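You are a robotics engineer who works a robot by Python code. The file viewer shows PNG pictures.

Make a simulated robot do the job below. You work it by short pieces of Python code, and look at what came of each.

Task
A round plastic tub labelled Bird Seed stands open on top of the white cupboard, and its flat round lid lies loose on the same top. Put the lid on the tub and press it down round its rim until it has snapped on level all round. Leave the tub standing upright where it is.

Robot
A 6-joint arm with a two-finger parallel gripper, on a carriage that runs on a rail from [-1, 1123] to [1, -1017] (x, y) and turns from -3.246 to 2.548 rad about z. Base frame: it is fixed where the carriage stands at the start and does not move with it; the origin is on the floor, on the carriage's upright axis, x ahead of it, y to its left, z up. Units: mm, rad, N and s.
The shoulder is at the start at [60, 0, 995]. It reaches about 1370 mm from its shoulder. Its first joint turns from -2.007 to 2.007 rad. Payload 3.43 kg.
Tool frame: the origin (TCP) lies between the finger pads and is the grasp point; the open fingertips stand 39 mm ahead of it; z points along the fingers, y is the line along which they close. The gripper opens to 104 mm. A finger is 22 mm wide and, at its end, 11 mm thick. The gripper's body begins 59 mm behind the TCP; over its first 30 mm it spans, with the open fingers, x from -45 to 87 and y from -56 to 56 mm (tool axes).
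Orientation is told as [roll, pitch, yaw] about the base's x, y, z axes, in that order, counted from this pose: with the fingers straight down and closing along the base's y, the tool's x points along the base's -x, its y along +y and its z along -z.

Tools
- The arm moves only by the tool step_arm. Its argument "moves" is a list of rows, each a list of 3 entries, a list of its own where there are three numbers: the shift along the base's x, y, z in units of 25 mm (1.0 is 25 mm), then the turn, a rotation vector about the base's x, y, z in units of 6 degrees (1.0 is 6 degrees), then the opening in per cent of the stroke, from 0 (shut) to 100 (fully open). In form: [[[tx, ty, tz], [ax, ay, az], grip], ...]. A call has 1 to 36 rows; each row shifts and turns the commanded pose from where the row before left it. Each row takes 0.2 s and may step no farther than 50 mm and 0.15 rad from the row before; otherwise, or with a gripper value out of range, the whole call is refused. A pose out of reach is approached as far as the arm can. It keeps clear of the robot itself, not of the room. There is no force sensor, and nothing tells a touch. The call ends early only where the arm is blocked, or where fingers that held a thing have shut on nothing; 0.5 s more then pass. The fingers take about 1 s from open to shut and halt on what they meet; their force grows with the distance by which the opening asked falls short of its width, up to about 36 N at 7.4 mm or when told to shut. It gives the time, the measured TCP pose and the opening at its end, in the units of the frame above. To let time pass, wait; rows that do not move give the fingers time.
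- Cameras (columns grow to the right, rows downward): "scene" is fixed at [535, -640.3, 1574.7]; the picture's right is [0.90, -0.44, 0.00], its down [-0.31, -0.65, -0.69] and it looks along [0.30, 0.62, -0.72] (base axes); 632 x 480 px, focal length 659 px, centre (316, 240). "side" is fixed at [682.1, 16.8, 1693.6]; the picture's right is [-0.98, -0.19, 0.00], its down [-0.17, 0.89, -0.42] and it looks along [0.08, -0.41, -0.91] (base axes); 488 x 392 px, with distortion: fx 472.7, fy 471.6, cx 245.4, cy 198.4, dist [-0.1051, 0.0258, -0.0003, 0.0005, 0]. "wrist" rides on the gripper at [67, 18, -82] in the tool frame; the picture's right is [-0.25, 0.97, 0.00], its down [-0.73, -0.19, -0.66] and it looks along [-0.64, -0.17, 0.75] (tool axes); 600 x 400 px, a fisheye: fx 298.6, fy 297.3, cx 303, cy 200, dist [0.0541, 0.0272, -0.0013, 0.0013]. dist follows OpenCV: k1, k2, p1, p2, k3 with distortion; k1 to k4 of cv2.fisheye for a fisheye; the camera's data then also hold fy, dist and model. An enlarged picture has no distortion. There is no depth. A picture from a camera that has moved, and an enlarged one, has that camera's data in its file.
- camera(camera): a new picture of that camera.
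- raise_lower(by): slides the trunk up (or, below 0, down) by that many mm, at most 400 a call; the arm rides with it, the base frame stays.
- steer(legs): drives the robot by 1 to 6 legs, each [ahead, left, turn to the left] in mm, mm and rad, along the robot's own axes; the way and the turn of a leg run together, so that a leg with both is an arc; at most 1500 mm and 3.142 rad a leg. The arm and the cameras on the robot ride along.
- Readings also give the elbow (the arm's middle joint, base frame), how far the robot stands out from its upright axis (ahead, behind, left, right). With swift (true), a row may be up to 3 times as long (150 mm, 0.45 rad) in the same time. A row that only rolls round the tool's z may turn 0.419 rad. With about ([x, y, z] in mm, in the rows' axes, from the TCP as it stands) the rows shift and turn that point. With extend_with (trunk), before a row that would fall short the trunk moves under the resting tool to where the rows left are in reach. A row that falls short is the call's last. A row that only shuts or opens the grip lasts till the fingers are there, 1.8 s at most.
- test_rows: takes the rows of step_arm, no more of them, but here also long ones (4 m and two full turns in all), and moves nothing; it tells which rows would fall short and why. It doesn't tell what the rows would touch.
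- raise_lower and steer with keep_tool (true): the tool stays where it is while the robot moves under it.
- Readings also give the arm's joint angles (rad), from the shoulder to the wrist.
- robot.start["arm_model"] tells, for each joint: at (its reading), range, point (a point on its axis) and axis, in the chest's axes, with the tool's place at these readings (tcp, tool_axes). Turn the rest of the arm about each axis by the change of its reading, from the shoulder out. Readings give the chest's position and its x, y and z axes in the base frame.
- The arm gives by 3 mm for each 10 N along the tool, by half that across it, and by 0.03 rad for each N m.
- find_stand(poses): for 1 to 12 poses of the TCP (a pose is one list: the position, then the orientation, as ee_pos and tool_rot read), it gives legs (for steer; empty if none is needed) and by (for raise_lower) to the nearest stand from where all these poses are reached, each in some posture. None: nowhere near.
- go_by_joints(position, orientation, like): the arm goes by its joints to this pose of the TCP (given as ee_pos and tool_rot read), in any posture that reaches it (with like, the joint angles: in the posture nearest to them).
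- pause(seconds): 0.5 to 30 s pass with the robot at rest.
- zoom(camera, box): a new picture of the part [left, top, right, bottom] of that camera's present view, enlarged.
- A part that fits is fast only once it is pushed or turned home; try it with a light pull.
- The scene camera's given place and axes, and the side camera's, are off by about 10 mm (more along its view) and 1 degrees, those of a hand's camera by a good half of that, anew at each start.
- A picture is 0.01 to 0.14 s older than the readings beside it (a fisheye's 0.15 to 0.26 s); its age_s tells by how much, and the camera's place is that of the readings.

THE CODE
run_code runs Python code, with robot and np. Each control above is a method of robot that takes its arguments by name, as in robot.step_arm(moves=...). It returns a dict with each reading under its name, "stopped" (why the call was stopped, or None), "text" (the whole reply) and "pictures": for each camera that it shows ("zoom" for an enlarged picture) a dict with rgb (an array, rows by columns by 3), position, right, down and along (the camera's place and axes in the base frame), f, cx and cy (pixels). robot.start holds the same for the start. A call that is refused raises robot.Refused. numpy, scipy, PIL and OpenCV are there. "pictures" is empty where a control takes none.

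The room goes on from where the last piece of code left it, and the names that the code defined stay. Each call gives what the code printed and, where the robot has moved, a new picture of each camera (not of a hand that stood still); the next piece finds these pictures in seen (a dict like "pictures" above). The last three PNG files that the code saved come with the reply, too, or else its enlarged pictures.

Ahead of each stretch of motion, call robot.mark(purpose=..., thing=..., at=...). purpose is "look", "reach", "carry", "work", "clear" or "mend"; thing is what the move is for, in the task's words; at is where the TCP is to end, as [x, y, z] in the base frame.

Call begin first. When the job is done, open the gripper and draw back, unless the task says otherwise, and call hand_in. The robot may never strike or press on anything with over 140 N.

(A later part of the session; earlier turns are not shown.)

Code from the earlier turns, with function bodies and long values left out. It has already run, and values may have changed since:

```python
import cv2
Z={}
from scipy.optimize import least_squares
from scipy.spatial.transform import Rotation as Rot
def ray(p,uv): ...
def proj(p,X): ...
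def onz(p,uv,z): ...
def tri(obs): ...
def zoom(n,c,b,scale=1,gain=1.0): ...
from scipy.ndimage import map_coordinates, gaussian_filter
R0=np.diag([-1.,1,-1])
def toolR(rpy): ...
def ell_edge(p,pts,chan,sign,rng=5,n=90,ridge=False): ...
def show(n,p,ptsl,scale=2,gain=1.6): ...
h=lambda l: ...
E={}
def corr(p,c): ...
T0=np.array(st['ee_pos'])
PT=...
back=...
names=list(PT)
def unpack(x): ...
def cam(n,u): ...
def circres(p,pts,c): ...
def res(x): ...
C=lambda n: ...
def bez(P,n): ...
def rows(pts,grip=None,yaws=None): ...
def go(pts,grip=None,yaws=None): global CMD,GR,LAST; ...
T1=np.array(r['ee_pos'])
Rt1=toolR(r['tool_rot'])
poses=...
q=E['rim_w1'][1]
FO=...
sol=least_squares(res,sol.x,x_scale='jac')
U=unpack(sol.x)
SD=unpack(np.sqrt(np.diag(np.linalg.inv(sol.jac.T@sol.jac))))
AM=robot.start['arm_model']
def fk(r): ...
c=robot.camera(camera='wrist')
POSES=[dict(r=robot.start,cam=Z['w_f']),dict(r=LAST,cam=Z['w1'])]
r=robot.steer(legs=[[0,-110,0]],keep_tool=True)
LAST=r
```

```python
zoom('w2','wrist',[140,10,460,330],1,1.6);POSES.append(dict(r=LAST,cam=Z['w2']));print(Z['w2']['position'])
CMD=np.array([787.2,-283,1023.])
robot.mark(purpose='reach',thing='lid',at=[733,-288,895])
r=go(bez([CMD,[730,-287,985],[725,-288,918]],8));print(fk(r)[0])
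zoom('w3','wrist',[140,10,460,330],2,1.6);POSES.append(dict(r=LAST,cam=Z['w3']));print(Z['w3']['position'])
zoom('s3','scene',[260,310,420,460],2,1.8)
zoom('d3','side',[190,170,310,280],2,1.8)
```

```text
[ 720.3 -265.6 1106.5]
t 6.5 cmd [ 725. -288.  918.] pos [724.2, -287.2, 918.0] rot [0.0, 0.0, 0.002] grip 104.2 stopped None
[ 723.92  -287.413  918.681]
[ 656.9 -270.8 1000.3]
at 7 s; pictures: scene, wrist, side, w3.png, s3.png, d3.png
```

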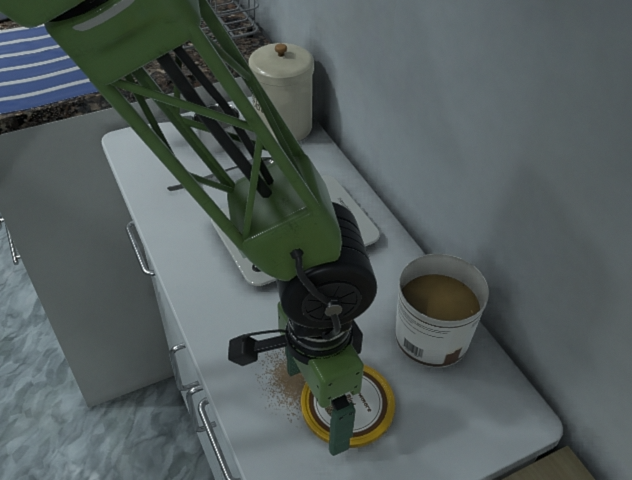

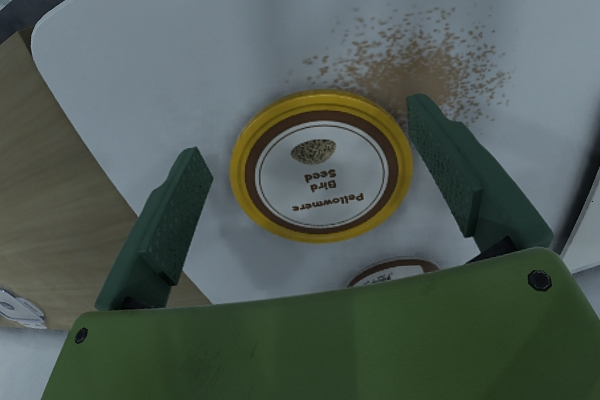

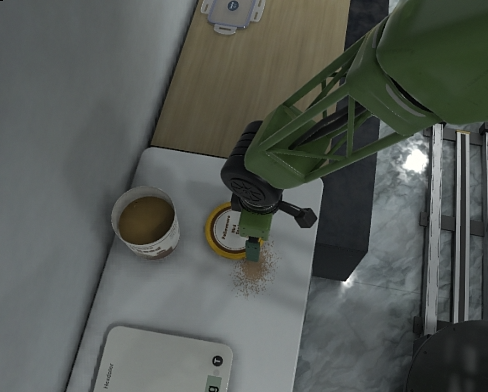

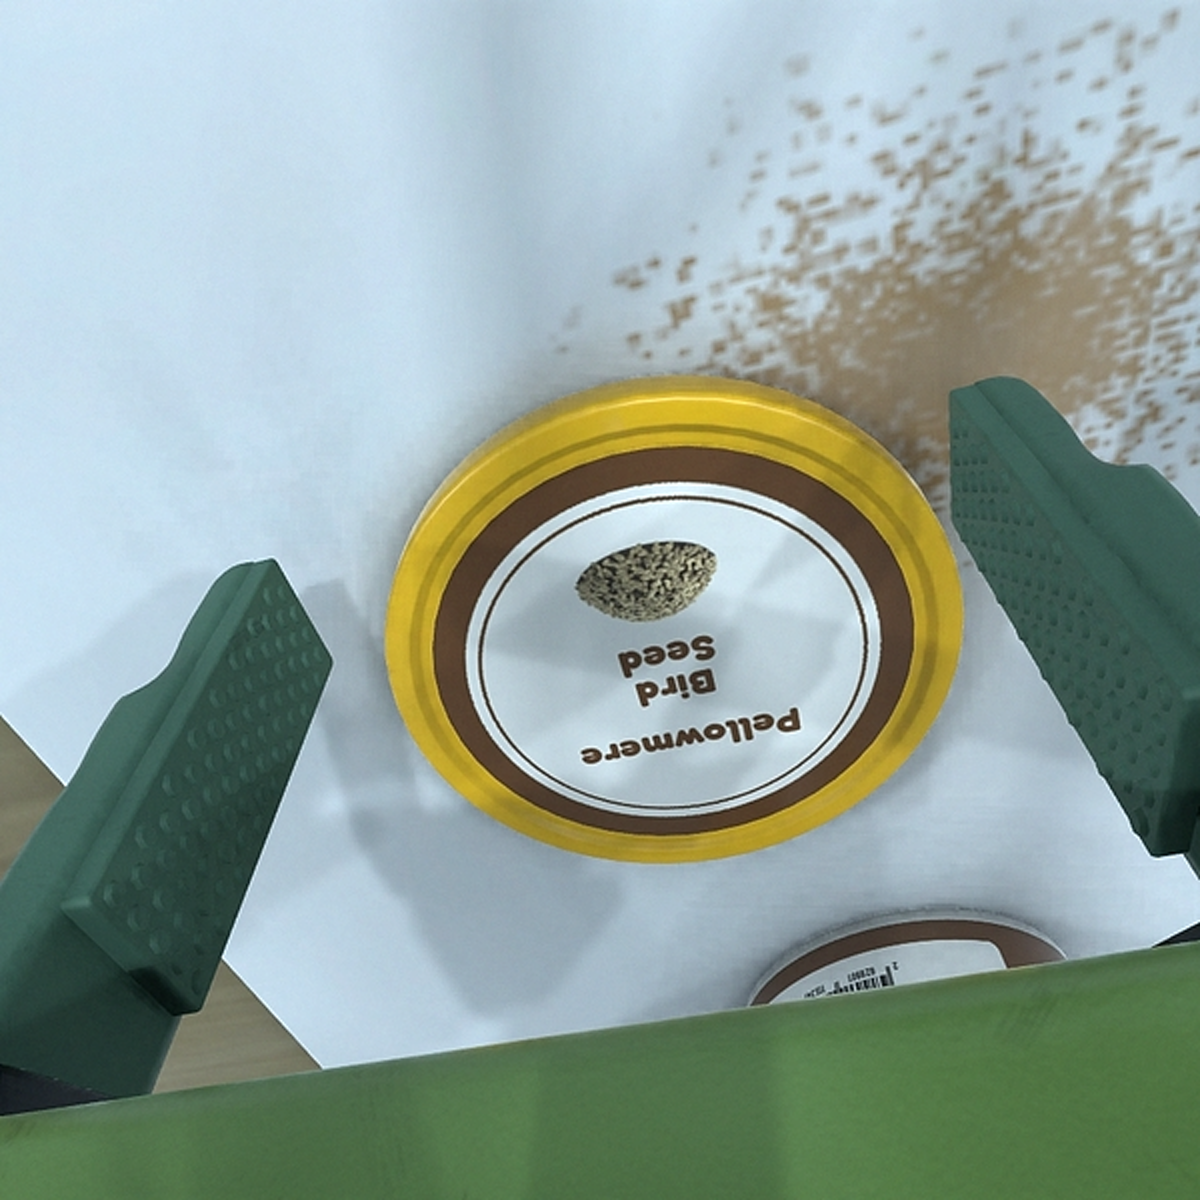

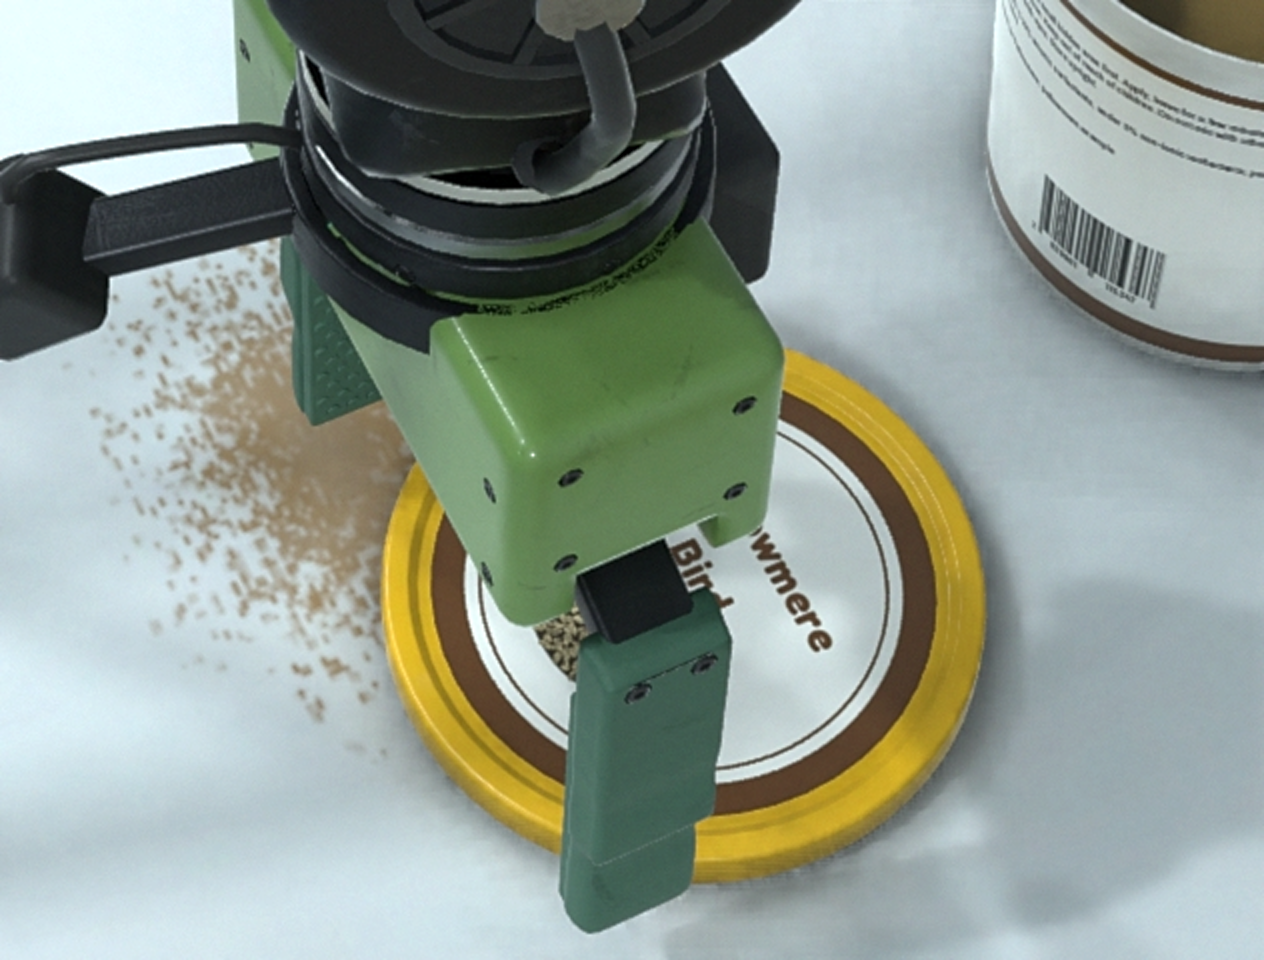

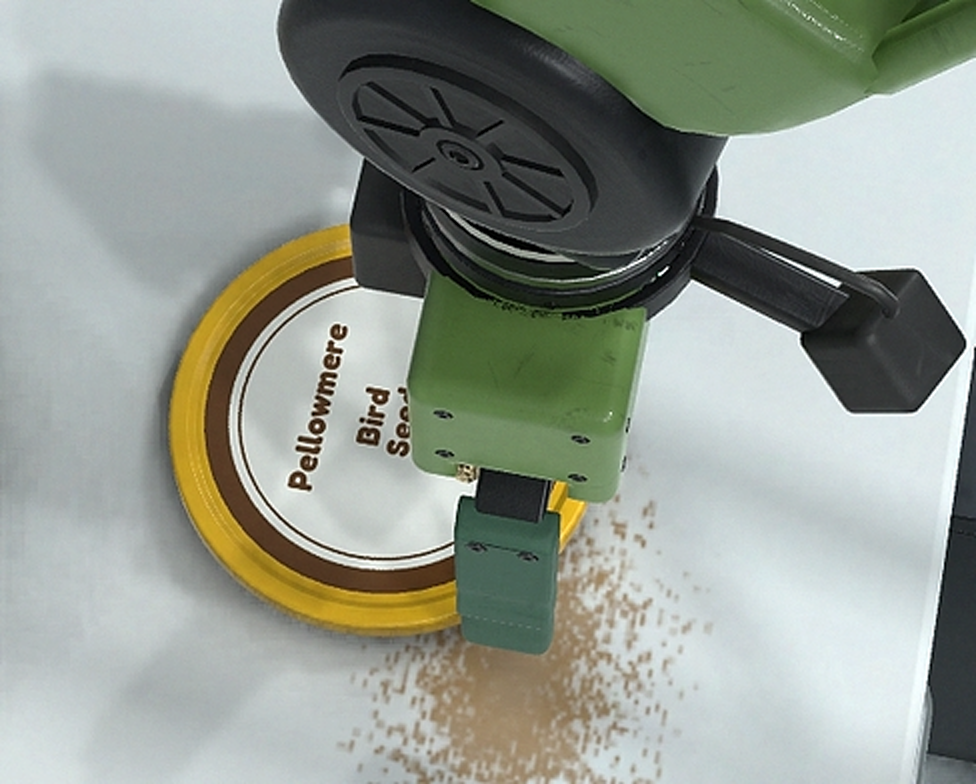

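```python
E['lab_w3']=('w3',ell_edge(Z['w3'],h([(434,650),(500,520),(690,447),(850,510),(915,630),(850,765),(660,835),(500,780)]),[1,1,-1],1,5))
E['lab_w2']=('w2',ell_edge(Z['w2'],E['lab_w1'][1],[1,1,-1],1,5))
q=ell_edge(Z['w2'],E['rim_w1'][1]+[-1.3,0.8],[1,1,1],1,2.5,ridge=True);E['rim_w2']=('w2',q[q[:,1]*2<1000-(q[:,0]*2-790)*0.135-10])
WP={'w_f':0,'w_tub':0,'w1':1,'w2':2,'w3':3}
# tool-fixed points: (pic, pose, uv, kind, sx, sy)
TF=[(n,1 if n=='s1' else 0,uv,0,s[0],s[1]) for n,uv,s,_,_,_ in FO]
TF+=[('s3',3,h((314,426)),0,1,1),('s3',3,h((559,894)),0,1,-1)]
for n,i,sy,L in [('s_fing',0,-1,[(911,204),(1081,146),(866,337),(1031,280),(904,521),(968,497)]),('s3',3,-1,[(571,477),(744,405),(565,563),(735,491),(638,693),(704,664)]),('s1',1,-1,[None,None,(863,99),(1020,38),(922,238),(984,215)]),
  ('d_fing',0,1,[(322,398),(159,370),(368,463),(210,434),(356,575),(297,565)]),('d3',3,1,[(581,440),(443,415),(578,478),(444,454),(528,556),(478,547)])]:
    for j,uv in enumerate(L):
        if uv: TF.append((n,i,h(uv),1+j//2,1-2*(j%2),sy))
Mw=R0.T@np.stack([Z['w_f'][k] for k in('right','down','along')],1);a_,_,b_=np.linalg.svd(Mw);Mw=a_@b_
Pw=np.array([67,18,-82.])
def wcam(p,T,R,c):
    q=dict(p);q['position']=T+R@Pw;q['right'],q['down'],q['along']=(R@Mw).T;return corr(q,c)
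def pose(u,i): return u['pose'][i,:3],Rot.from_rotvec(u['pose'][i,3:]).as_matrix()@R0
def cam(n,u): return wcam(Z[n],*pose(u,WP[n]),u['w']) if n[0]=='w' else corr(Z[n],u[n[0]])
V=dict(s=U['s'],d=U['d'],w=U['w'],rim=U['rim'],lab=U['lab'],back=U['back'],pts=U['pts'],tf=np.array([[10.5,52.1,39],[17,56,-82],[17,56,-64],[6,67,-35]]),
 pose=np.array([np.r_[P['r']['ee_pos'],0,0,0] for P in POSES]))
def packer(V):
    sh={k:np.shape(v) for k,v in V.items()}
    def un(x):
        o={};i=0
        for k,s in sh.items(): n=int(np.prod(s));o[k]=x[i:i+n].reshape(s);i+=n
        return o
    return np.concatenate([np.ravel(v) for v in V.values()]).astype(float),un
x0,unpack=packer(V)
def res(x):
    u=unpack(x);r=[]
    for k,s in (('s',1),('d',1),('w',.55)): r+=list(u[k]/(s*np.array([6,6,10,.011,.011,.011])))
    for k,(n,pts) in E.items(): r+=list(circres(cam(n,u),pts,u[k[:3]])/(0.7 if k[:3]=='rim' else 0.4))
    for X,k in zip(u['pts'],names):
        for n,uv in PT[k]: r+=list((proj(cam(n,u),X)[0]-uv)/0.7)
    P=u['pts'];r+=[(P[3,2]-P[4,2])/.2,(P[3,2]-P[5,2])/.4,(P[0,2]-P[1,2])/.7]
    for n,i,uv,k,sx,sy in TF:
        T,R=pose(u,i);r+=list((proj(cam(n,u),T+R@(u['tf'][k]*[sx,sy,1]))[0]-uv)/(1.2 if k==0 else .8))
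    r+=list((u['tf'][0]-[11,52.1,39])/[1,.4,.3])
    for n,uv in back:
        Q=onz(cam(n,u),uv,u['back'][2]);r+=list((Q[:,0]-u['back'][0]-u['back'][1]*(Q[:,1]+250))/1.0)
    for i,P in enumerate(POSES):
        T,R=pose(u,i)
        r+=list((T-P['r']['ee_pos'])/1.2)+list((T-P['fk'])/1.0)+list((T+R@Pw-P['cam']['position'])/1.5)+list((u['pose'][i,3:]-P['r']['tool_rot'])/.0015)
    return np.array(r)
for P in POSES: P['fk']=fk(P['r'])[0]
sol=least_squares(res,x0,x_scale='jac');U=unpack(sol.x);SD=unpack(np.sqrt(np.diag(np.linalg.inv(sol.jac.T@sol.jac))))
np.set_printoptions(precision=4,suppress=True)
for k in U: print(k,U[k],'+-',SD[k] if np.ndim(U[k])==1 else '')
print(sol.cost,len(sol.fun),np.round(sol.fun[-160:],1))
np.set_printoptions(precision=2,suppress=True)
def rect(p,z,xs,ys):
    X,Y=np.meshgrid(xs,ys);uv=proj(p,np.stack([X.ravel(),Y.ravel(),np.full(X.size,z)],1))
    im=p['rgb'].astype(float);im=(im[...,0]-im[...,2])/(im.sum(2)+1)
    return map_coordinates(im,[uv[:,1]-.5,uv[:,0]-.5],order=1)
xs=np.arange(675,708,.5);ys=np.arange(-295,-215,.5)
for n in('s1','d3'):
    zs=np.arange(848,862,.25);cc=[np.corrcoef(rect(C('w3'),z,xs,ys),rect(C(n),z,xs,ys))[0,1] for z in zs];print(n,'table z',zs[np.argmax(cc)],max(cc))
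rad=lambda n,uv,z:np.linalg.norm(onz(C(n),h(uv),z)[:,:2]-U['lab'][:2],axis=1)
for dz in (1,0,-1): print(dz,'outer',rad('w3',[(385,640),(964,620),(660,863),(450,783),(880,788)],U['lab'][2]+dz))
for dz in (5,6,7,8): print(dz,'bottom',rad('w3',[(690,376),(520,421),(800,399)],U['lab'][2]-dz),rad('s_lid2',[(630,920),(400,866),(900,850)],U['lab'][2]-dz))
```

```text
s [ 8.4508  3.3733 -1.6086  0.0102  0.0068 -0.0123] +- [1.1477 1.231  2.2104 0.0015 0.0015 0.0015]
d [ 1.0134 -3.9172  1.9408 -0.0101 -0.011  -0.0051] +- [1.1083 1.2731 2.346  0.0015 0.0014 0.0018]
w [-0.7073  3.3466 -7.0301  0.0051  0.0049  0.0022] +- [0.3532 0.3408 0.5483 0.0014 0.002  0.0015]
rim [ 915.2909 -245.0856  960.7315   54.0213] +- [0.5102 0.4261 0.5531 0.1632]
lab [ 767.6617 -286.3761  861.574    48.2419] +- [0.4432 0.3989 0.688  0.1441]
back [992.6928  -0.004  851.7258] +- [1.3321 0.0026 2.6181]
pts [[ 962.0592 -230.2562  923.7188]
 [ 947.1298 -271.1444  923.677 ]
 [ 946.7464 -278.8752  923.709 ]
 [ 758.4718  -20.4807  873.1724]
 [ 734.8238  -21.4424  873.1497]
 [ 919.3922   33.5312  873.1661]] +- 
tf [[  10.6509   52.7304   39.0325]
 [  14.8868   55.9571 -102.5549]
 [  14.9213   55.9264  -78.2462]
 [   5.8977   65.781   -47.5052]] +- 
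pose [[ 949.3659 -265.933  1091.2784    0.0016    0.0018   -0.0004]
 [ 786.747  -282.5958 1022.5394   -0.0008   -0.0017    0.    ]
 [ 786.9303 -282.468  1022.6675    0.0001    0.0003    0.0027]
 [ 724.5593 -288.3718  919.3282   -0.001    -0.0018    0.0009]] +- 
96.64542269016322 1005 [ 0.2  0.4  0.4  0.5 -0.3  0.7  0.1  0.  -0.   0.   0.   0.1  0.   0.1
 -1.  -0.4 -0.1 -0.4 -0.7  0.4  0.2 -1.6  0.2 -0.7 -0.  -0.6  0.7 -0.8
  0.4  0.2  0.2  0.7  0.5  0.9  0.2 -1.6  1.  -0.3  1.2 -0.7  0.6 -0.3
  0.5  0.4 -0.2  0.1  0.5 -0.2  0.1 -0.4  0.1  0.1 -0.6 -0.1  0.1 -0.1
  0.3 -0.6  0.4 -0.2  0.5 -0.4  0.2 -0.  -0.2  0.2  0.1  0.6  0.1  0.6
 -0.8 -0.2  0.5  0.7  0.5 -0.2 -0.1  0.2  0.3  0.4  0.4  0.8 -0.1  0.1
  0.  -0.1  0.7 -0.4  0.1 -0.2  0.7 -0.8 -0.3 -0.3 -0.9 -0.7 -0.3  1.6
  0.1  0.3 -0.  -0.1  0.   0.1 -0.3 -0.  -0.5 -0.   0.2  0.4 -0.3  0.5
 -0.4  1.1  0.6 -0.5 -0.4  0.8 -0.3  0.8 -0.2  1.1  1.2 -0.3 -0.5 -1.2
 -0.6  0.9 -1.1  0.   0.5  1.7 -0.9 -0.5  0.2  0.  -0.8  0.9  0.4 -0.1
  0.6 -1.5 -0.3  0.6 -1.2  0.1  0.2  0.4  0.3 -1.   1.1  0.6 -1.   0.6
  0.3  0.3  0.6 -0.7 -1.2 -0.7]
s1 table z 854.5 0.9867541639904129
d3 table z 854.75 0.9874201524190293
1 outer [57.33 57.35 56.98 56.74 57.64]
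0 outer [57.51 57.65 58.14 57.46 58.53]
-1 outer [57.71 57.96 59.3  58.19 59.43]
5 bottom [58.31 57.88 57.83] [58.64 58.91 58.6 ]
6 bottom [57.95 57.57 57.54] [58.13 58.44 58.22]
7 bottom [57.59 57.26 57.25] [57.62 57.97 57.84]
8 bottom [57.24 56.95 56.97] [57.12 57.5  57.46]
at 7 s; pictures: none, as the robot has not moved
```

```python
CMD=U['pose'][3,:3].copy()
robot.mark(purpose='reach',thing='lid',at=[734,-286.4,895])
r=go(bez([CMD,[726,-286.4,896],[727,-286.4,895],[734,-286.4,895]],6));print(fk(r)[0])
circ=lambda c,R,n=60:np.array(c)+R*np.stack([np.cos(np.linspace(0,2*np.pi,n,endpoint=False)),np.sin(np.linspace(0,2*np.pi,n,endpoint=False)),np.zeros(n)],1)
RL=U['lab'][3]
def lid_in_hand(n,guess,save=True):
    # lid's label circle in a base-aligned frame at the TCP
    p=zoom(n,'wrist',[140,10,460,330],2,1.6) if save else robot.zoom(camera='wrist',box=[140,10,460,330])['pictures']['zoom']
    Z[n]=p;c=wcam(p,np.zeros(3),R0,U['w'])
    pts=proj(c,circ(guess,RL))
    for rng in (10,5,3): pts=ell_edge(p,pts,[1,1,-2],1,rng)
    def f(x):
        N=np.array([x[3],x[4],1.]);N/=np.linalg.norm(N);d=ray(c,pts);t=((x[:3]-c['position'])@N)/(d@N)
        return np.linalg.norm(c['position']+d*t[:,None]-x[:3],axis=1)-RL
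    s=least_squares(f,np.r_[guess,0,0],loss='soft_l1',f_scale=.2)
    print(n,'lid rel TCP',s.x[:3],'tilt deg',np.degrees(s.x[3:]),'rms',s.fun.std());return s.x
L4=lid_in_hand('w4',U['lab'][:3]-CMD)
zoom('s4','scene',[290,380,400,480],2,1.8)
zoom('d4','side',[205,205,290,285],2,1.8)
```

```text
t 8.1 cmd [ 734.  -286.4  895. ] pos [734.2, -284.9, 893.5] rot [0.0, 0.0, 0.002] grip 104.2 stopped None
[ 734.24 -285.26  895.33]
w4 lid rel TCP [ 37.08   0.14 -33.04] tilt deg [-0.14 -0.03] rms 0.03545652974909224
at 8 s; pictures: scene, wrist, side, w4.png, s4.png, d4.png
```

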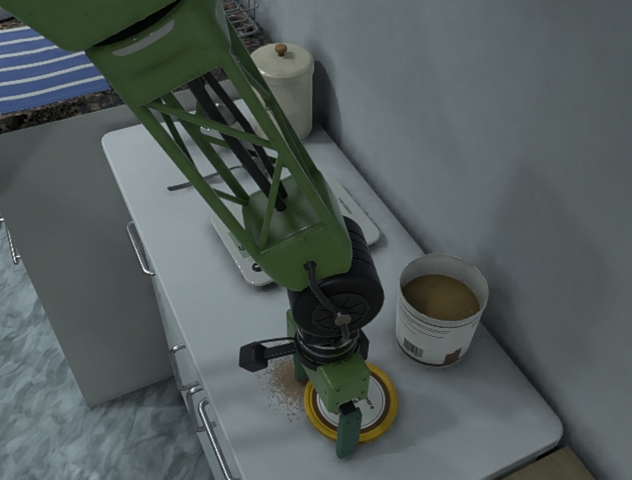

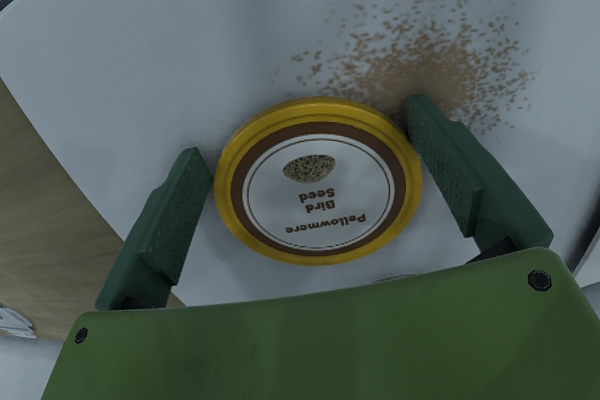

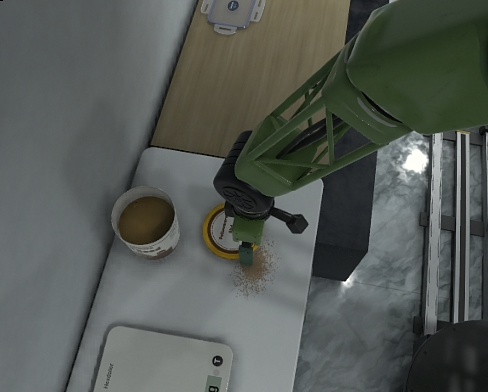

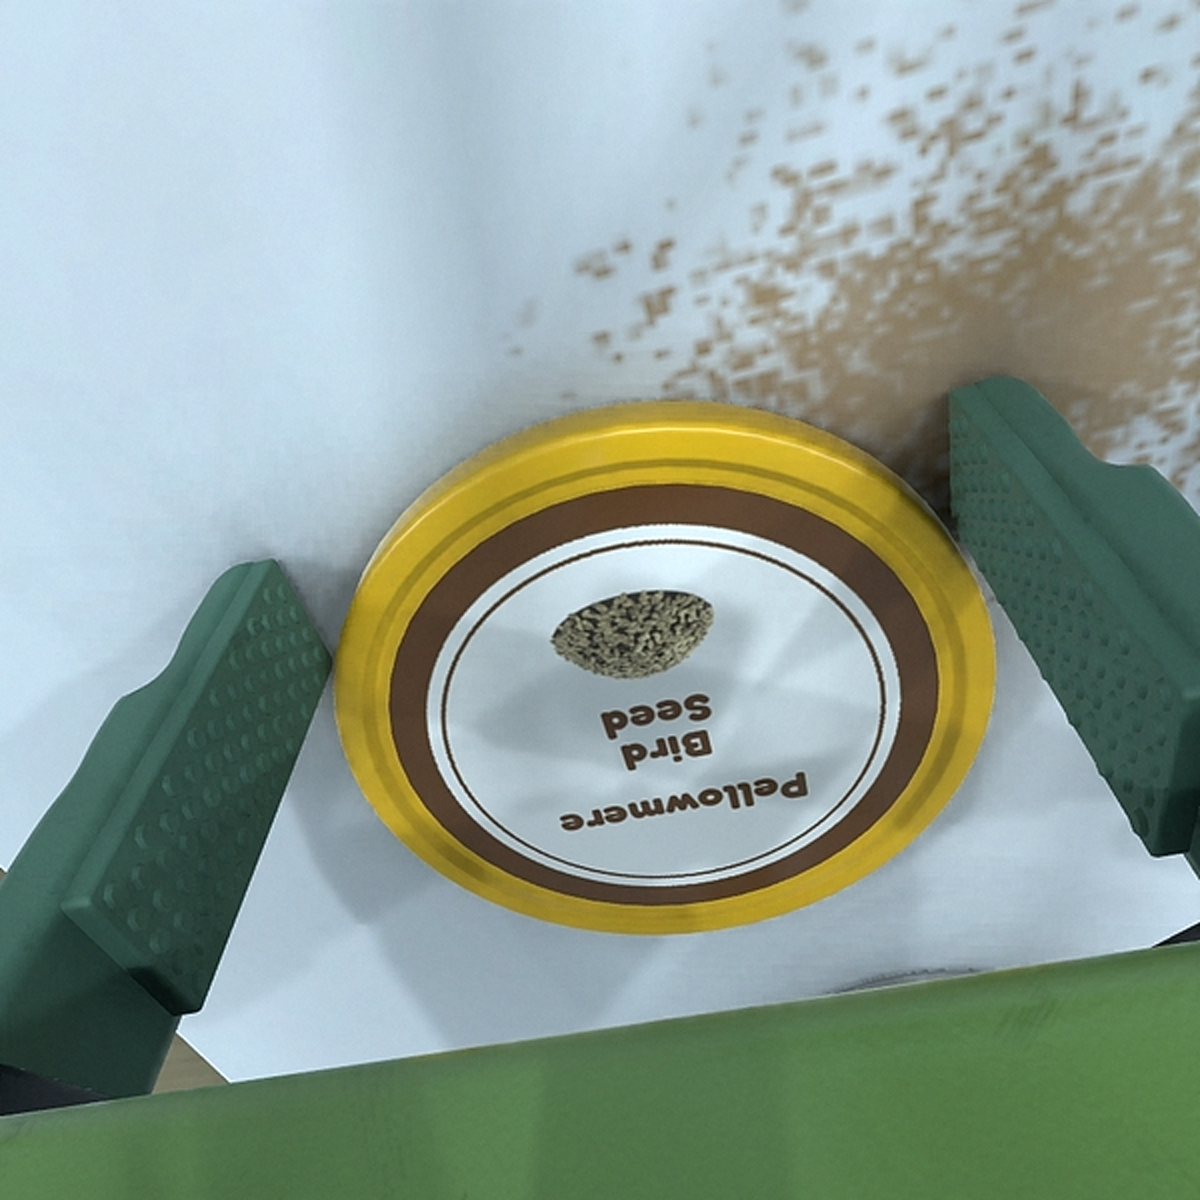

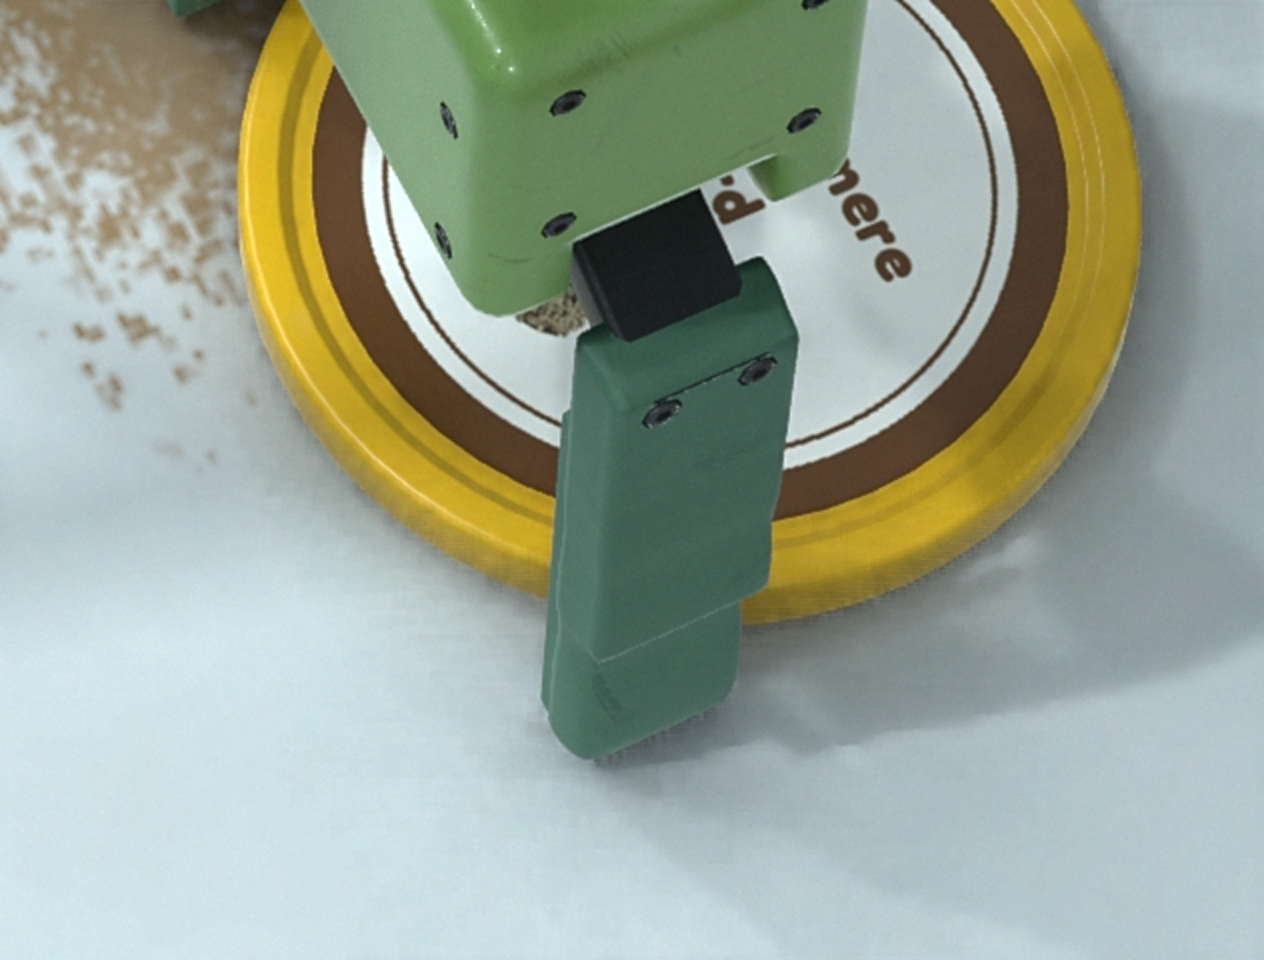

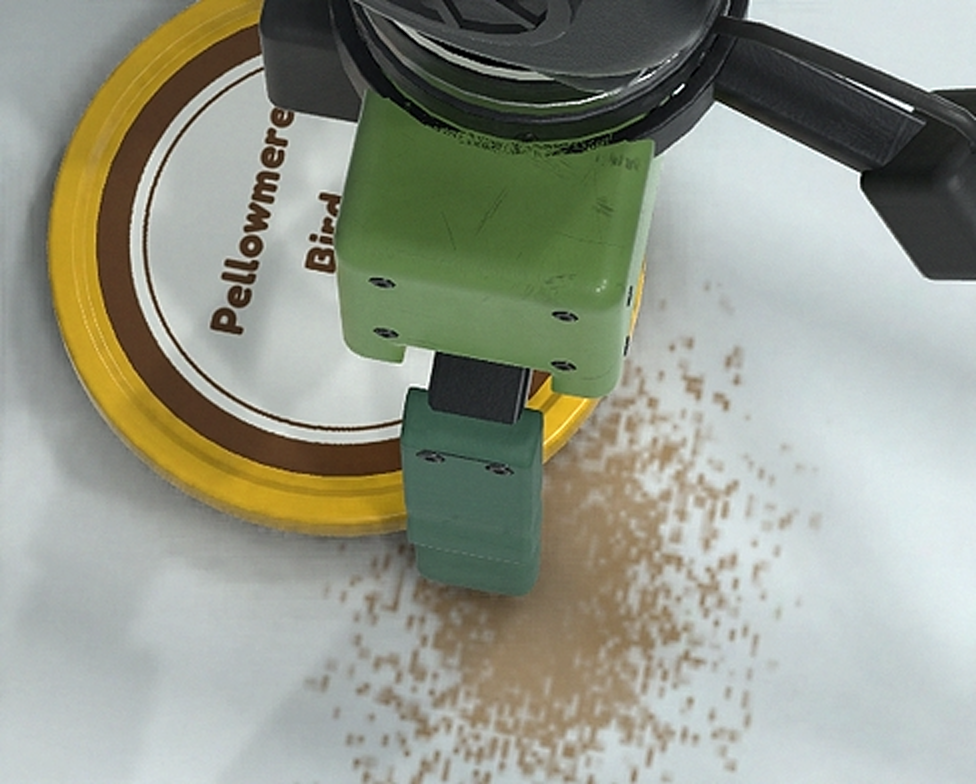

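```python
r=go([CMD],96.5)
L5=lid_in_hand('w5',L4[:3]+[1,0,0])
```

```text
t 8.6 cmd [ 734.  -286.4  895. ] pos [734.4, -285.3, 892.3] rot [0.0, 0.0, 0.002] grip 99.8 stopped None
w5 lid rel TCP [ 39.77   0.13 -32.49] tilt deg [-0.15 -0.02] rms 0.036782792677103424
at 9 s; pictures: scene, wrist, side, w5.png
```

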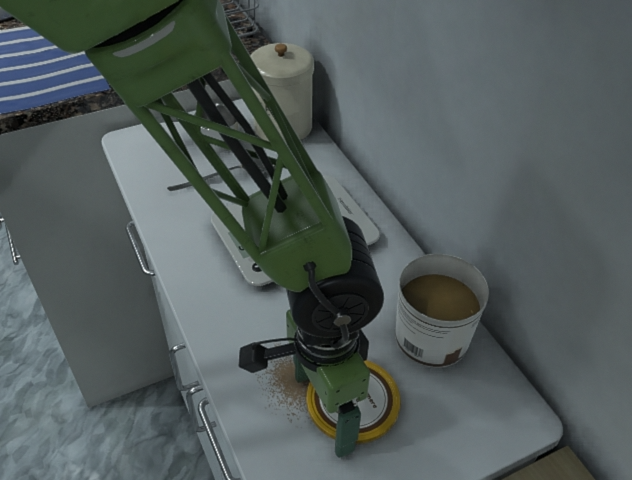

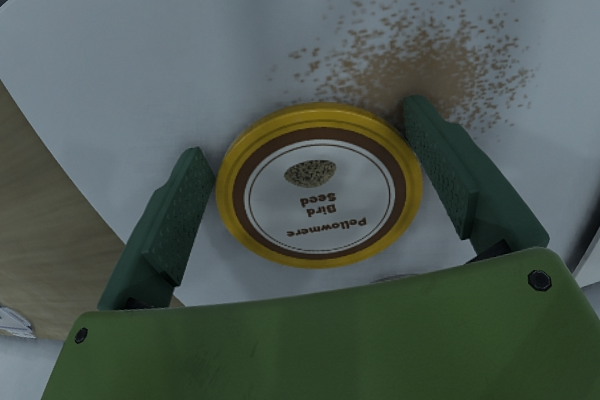

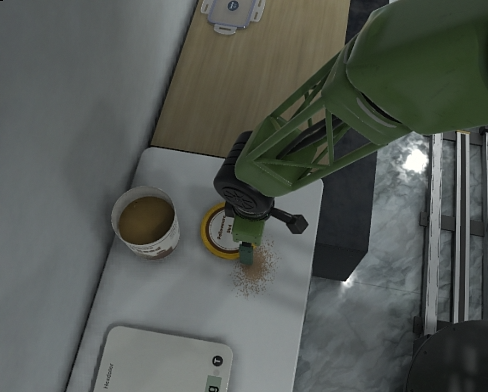

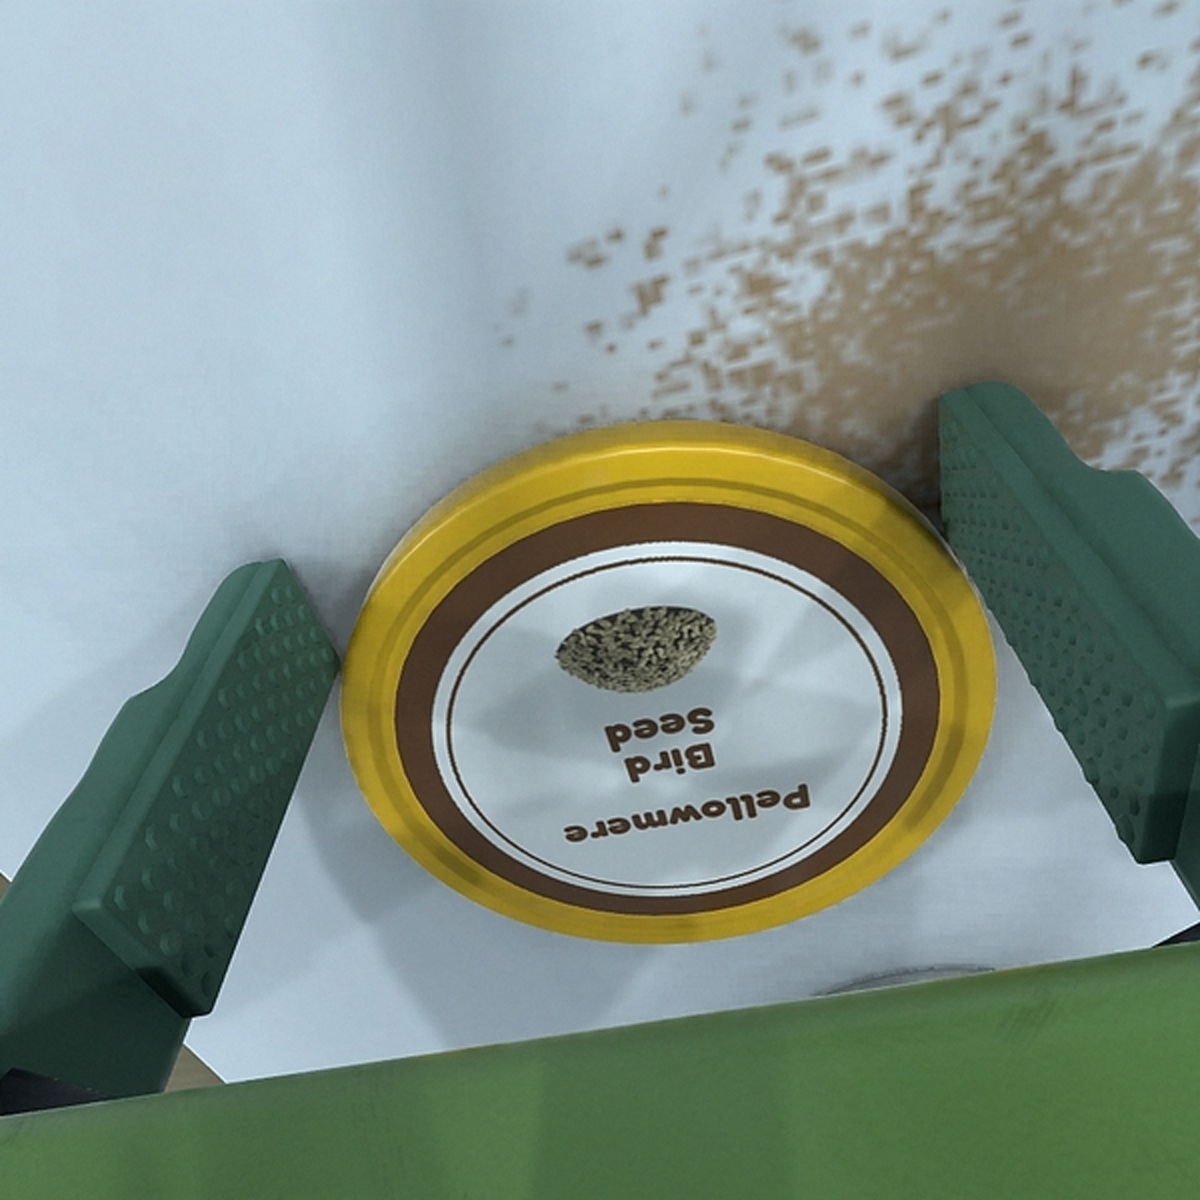

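```python
L6=lid_in_hand('w6',L5[:3],False)
zoom('w6a','wrist',[180,130,260,220],1,2.2)
zoom('w6b','wrist',[365,90,445,180],1,2.2)
zoom('s_front','scene',[130,300,310,480],2,1.8)
```

```text
w6 lid rel TCP [ 39.78   0.13 -32.49] tilt deg [-0.17 -0.02] rms 0.03692130039538284
at 9 s; pictures: w6a.png, w6b.png, s_front.png
```

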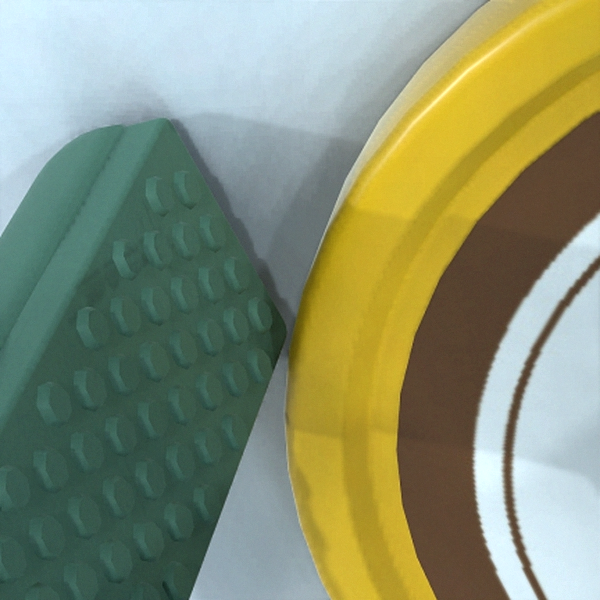

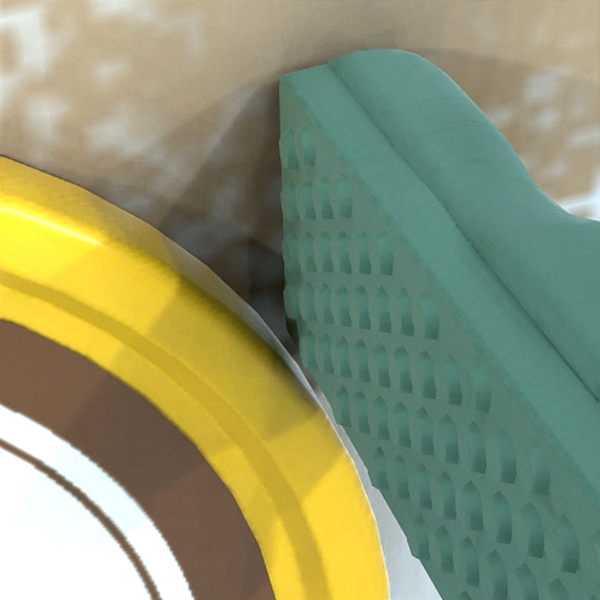

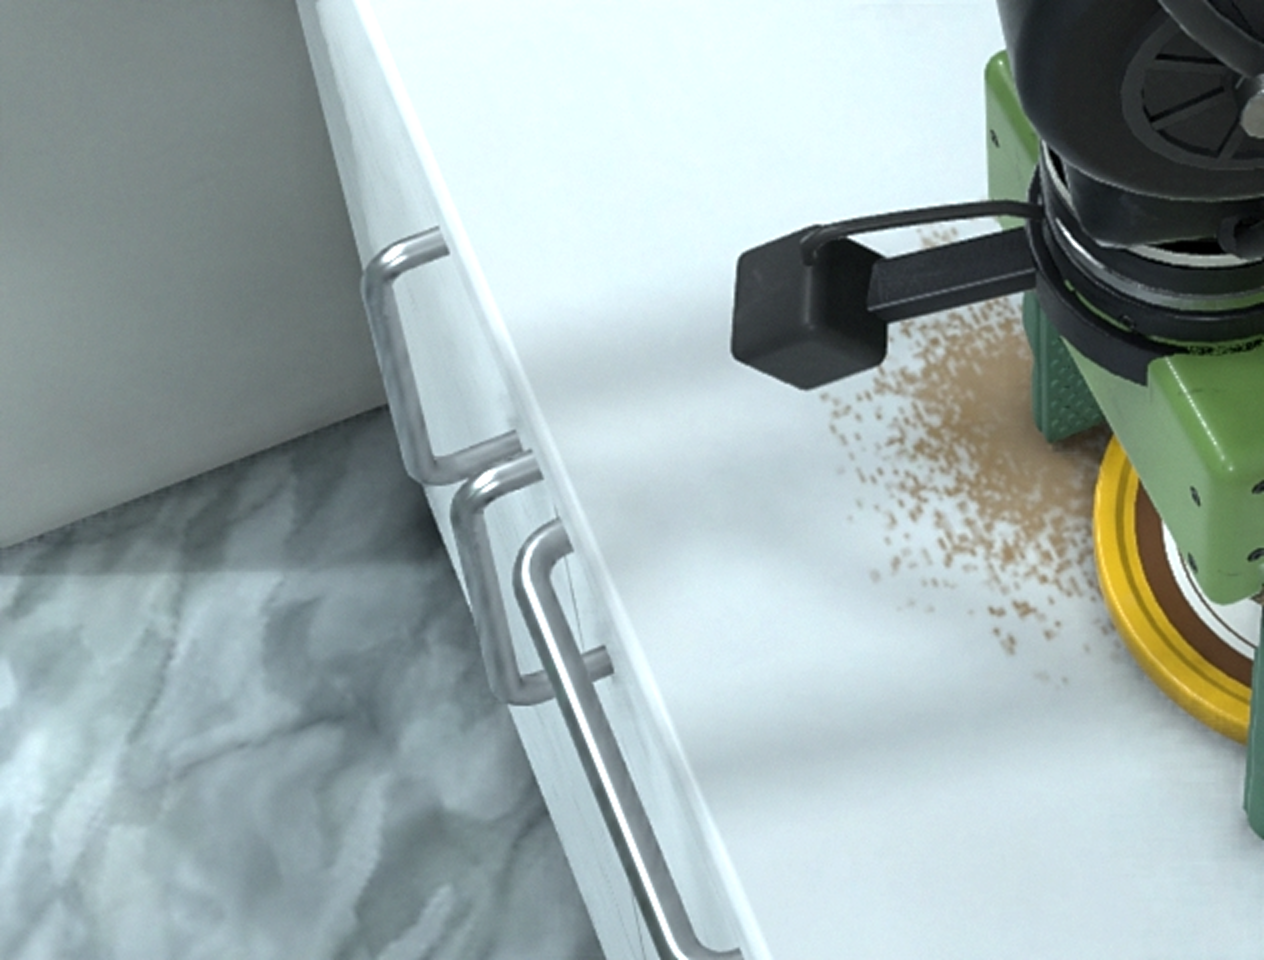

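```python
r=go([CMD],93)
L7=lid_in_hand('w7',L5[:3]+[1,0,0],False)
import time;time.sleep(.5)
L7=lid_in_hand('w7',L7[:3],False)
```

```text
t 9.0 cmd [ 734.  -286.4  895. ] pos [734.3, -285.3, 892.4] rot [0.0, 0.0, 0.002] grip 96.9 stopped None
w7 lid rel TCP [ 40.86   0.15 -32.49] tilt deg [-0.14 -0.02] rms 0.037721909103239894
w7 lid rel TCP [ 40.86   0.15 -32.49] tilt deg [-0.12 -0.03] rms 0.03523858225172864
at 9 s; pictures: scene, wrist, side, 061_zoom.png, 062_zoom.png
```

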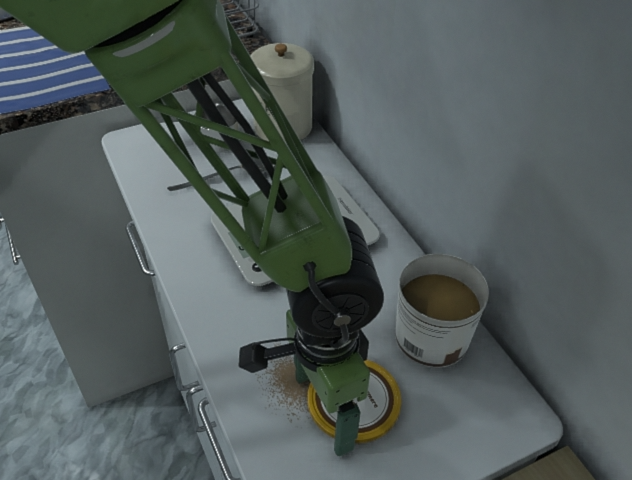

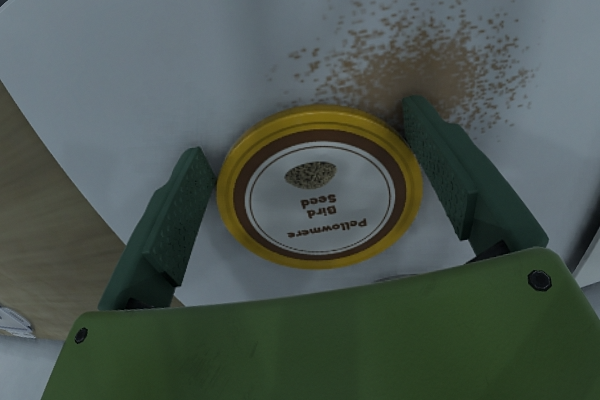

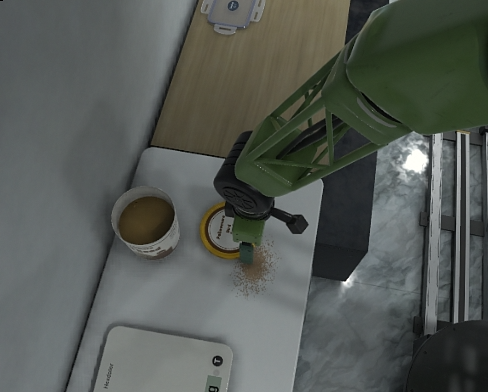

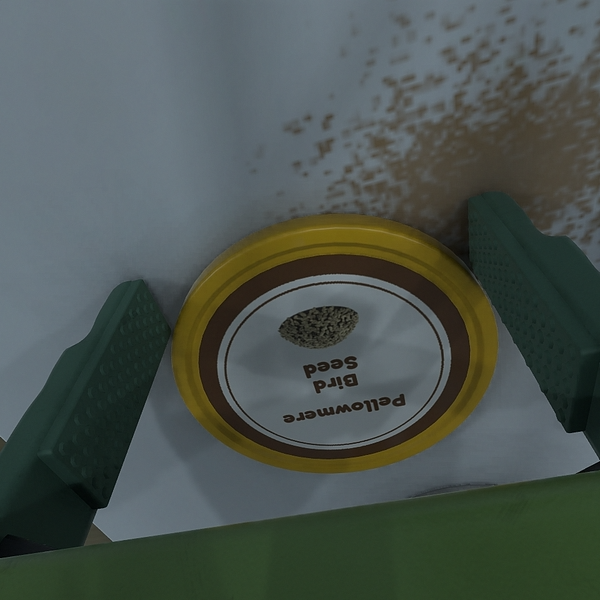

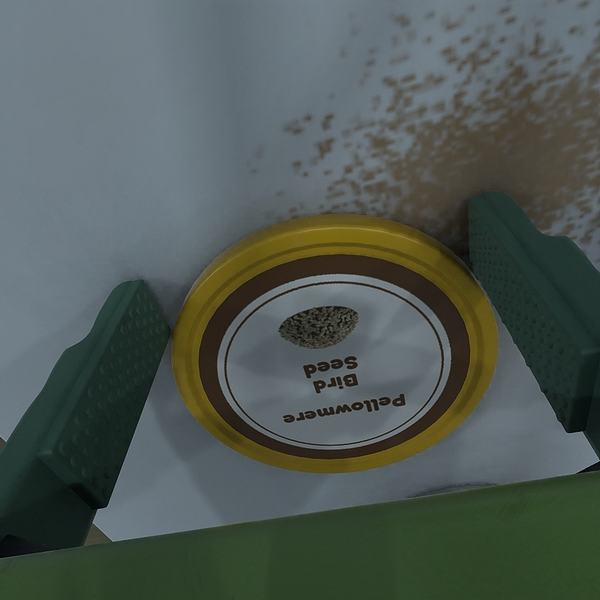

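```python
L8=lid_in_hand('w8',L7[:3],False)
cw=wcam(Z['w4'],np.zeros(3),R0,U['w'])
def padpatch(n,s,dy,dz,zr):
    X,Zz=np.meshgrid(np.arange(-9,9,.25),np.arange(*zr,.25))
    uv=proj(cw,np.stack([X.ravel(),np.full(X.size,s*(52.7-dy)),Zz.ravel()-dz],1))
    return map_coordinates(GI[n],[uv[:,1]-.5,uv[:,0]-.5],order=1)
GI={n:(lambda g:gaussian_filter(g,.7)-gaussian_filter(g,4))(Z[n]['rgb'].astype(float).sum(2)) for n in('w4','w6','w8')}
for n in('w6','w8'):
  for s in(-1,1):
    for zr in((-38,-20),(-5,15)):
        a=padpatch('w4',s,0,0,zr)
        best=max((np.corrcoef(a,padpatch(n,s,dy,dz,zr))[0,1],dy,dz) for dy in np.arange(0,5,.1) for dz in np.arange(-1,2,.1))
        print(n,s,zr,np.round(best,2))
zoom('w8a','wrist',[180,130,260,220],1,2.2)
zoom('w8b','wrist',[365,90,445,180],1,2.2)
zoom('s8','scene',[290,380,400,480],2,1.8)
```

```text
w8 lid rel TCP [ 40.86   0.15 -32.49] tilt deg [-0.14 -0.03] rms 0.03406810180213228
w6 -1 (-38, -20) [ 0.95  1.6  -0.6 ]
w6 -1 (-5, 15) [ 0.9  1.6 -0.6]
w6 1 (-38, -20) [ 0.85  1.6  -0.6 ]
w6 1 (-5, 15) [ 0.94  1.6  -0.6 ]
w8 -1 (-38, -20) [ 0.98  2.   -0.7 ]
w8 -1 (-5, 15) [ 0.88  2.   -0.7 ]
w8 1 (-38, -20) [ 0.8  2.  -0.8]
w8 1 (-5, 15) [ 0.92  2.1  -0.8 ]
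at 9 s; pictures: w8a.png, w8b.png, s8.png
```

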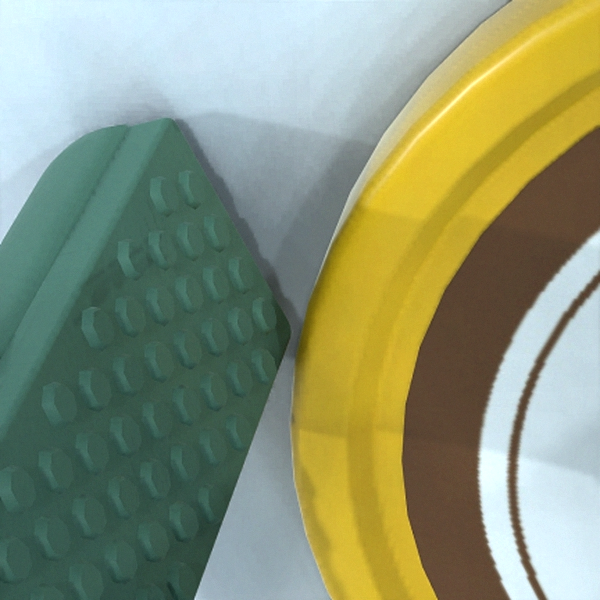

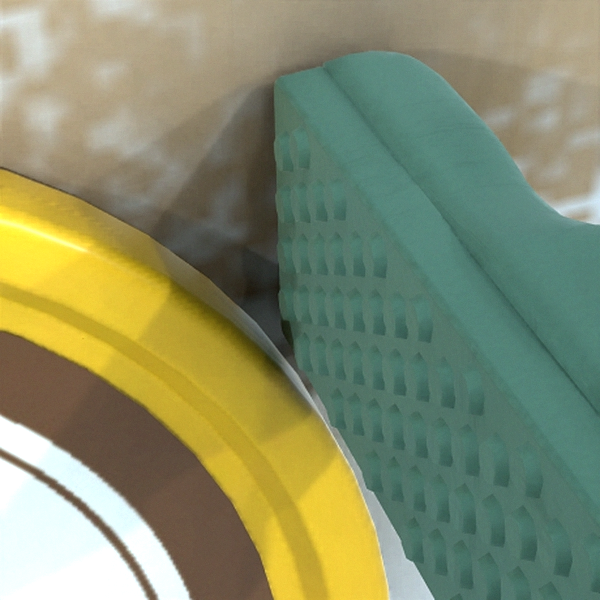

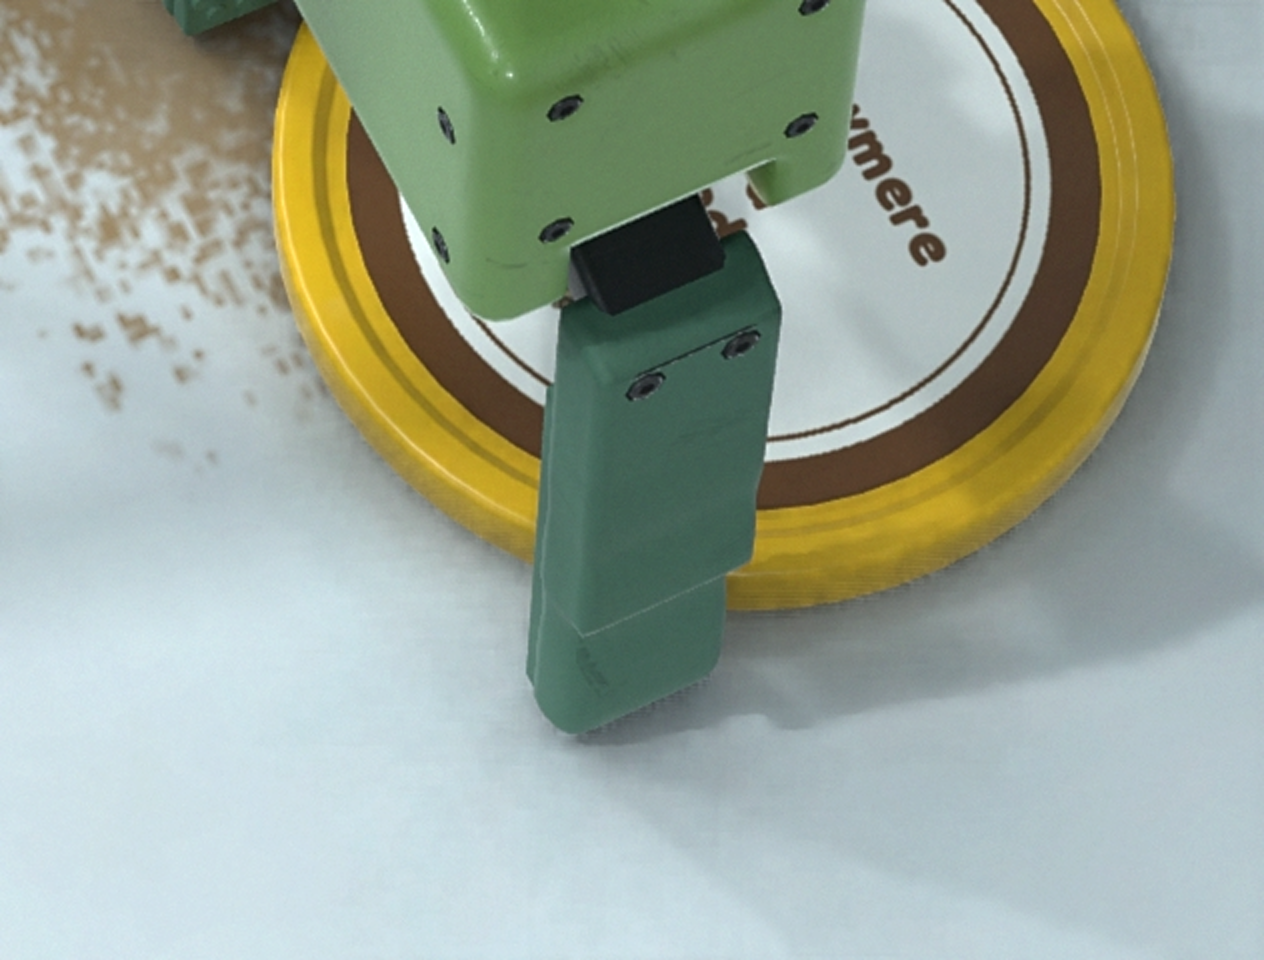

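```python
r=robot.pause(seconds=0.5);print(r['t'],r['ee_pos'],r['grip_width'],fk(r)[0])
L9=lid_in_hand('w9',L7[:3]+[1,0,0],False)
zoom('w8a','wrist',[180,130,260,220],1,2.2)
zoom('w8b','wrist',[365,90,445,180],1,2.2)
zoom('s9','scene',[290,380,400,480],2,1.8)
```

```text
9.5 [734.4, -285.3, 892.3] 96.9 [ 734.15 -285.27  895.08]
w9 lid rel TCP [ 42.32   0.11 -32.5 ] tilt deg [-0.14 -0.03] rms 0.03358265831438153
at 10 s; pictures: scene, wrist, side, w8a.png, w8b.png, s9.png
```

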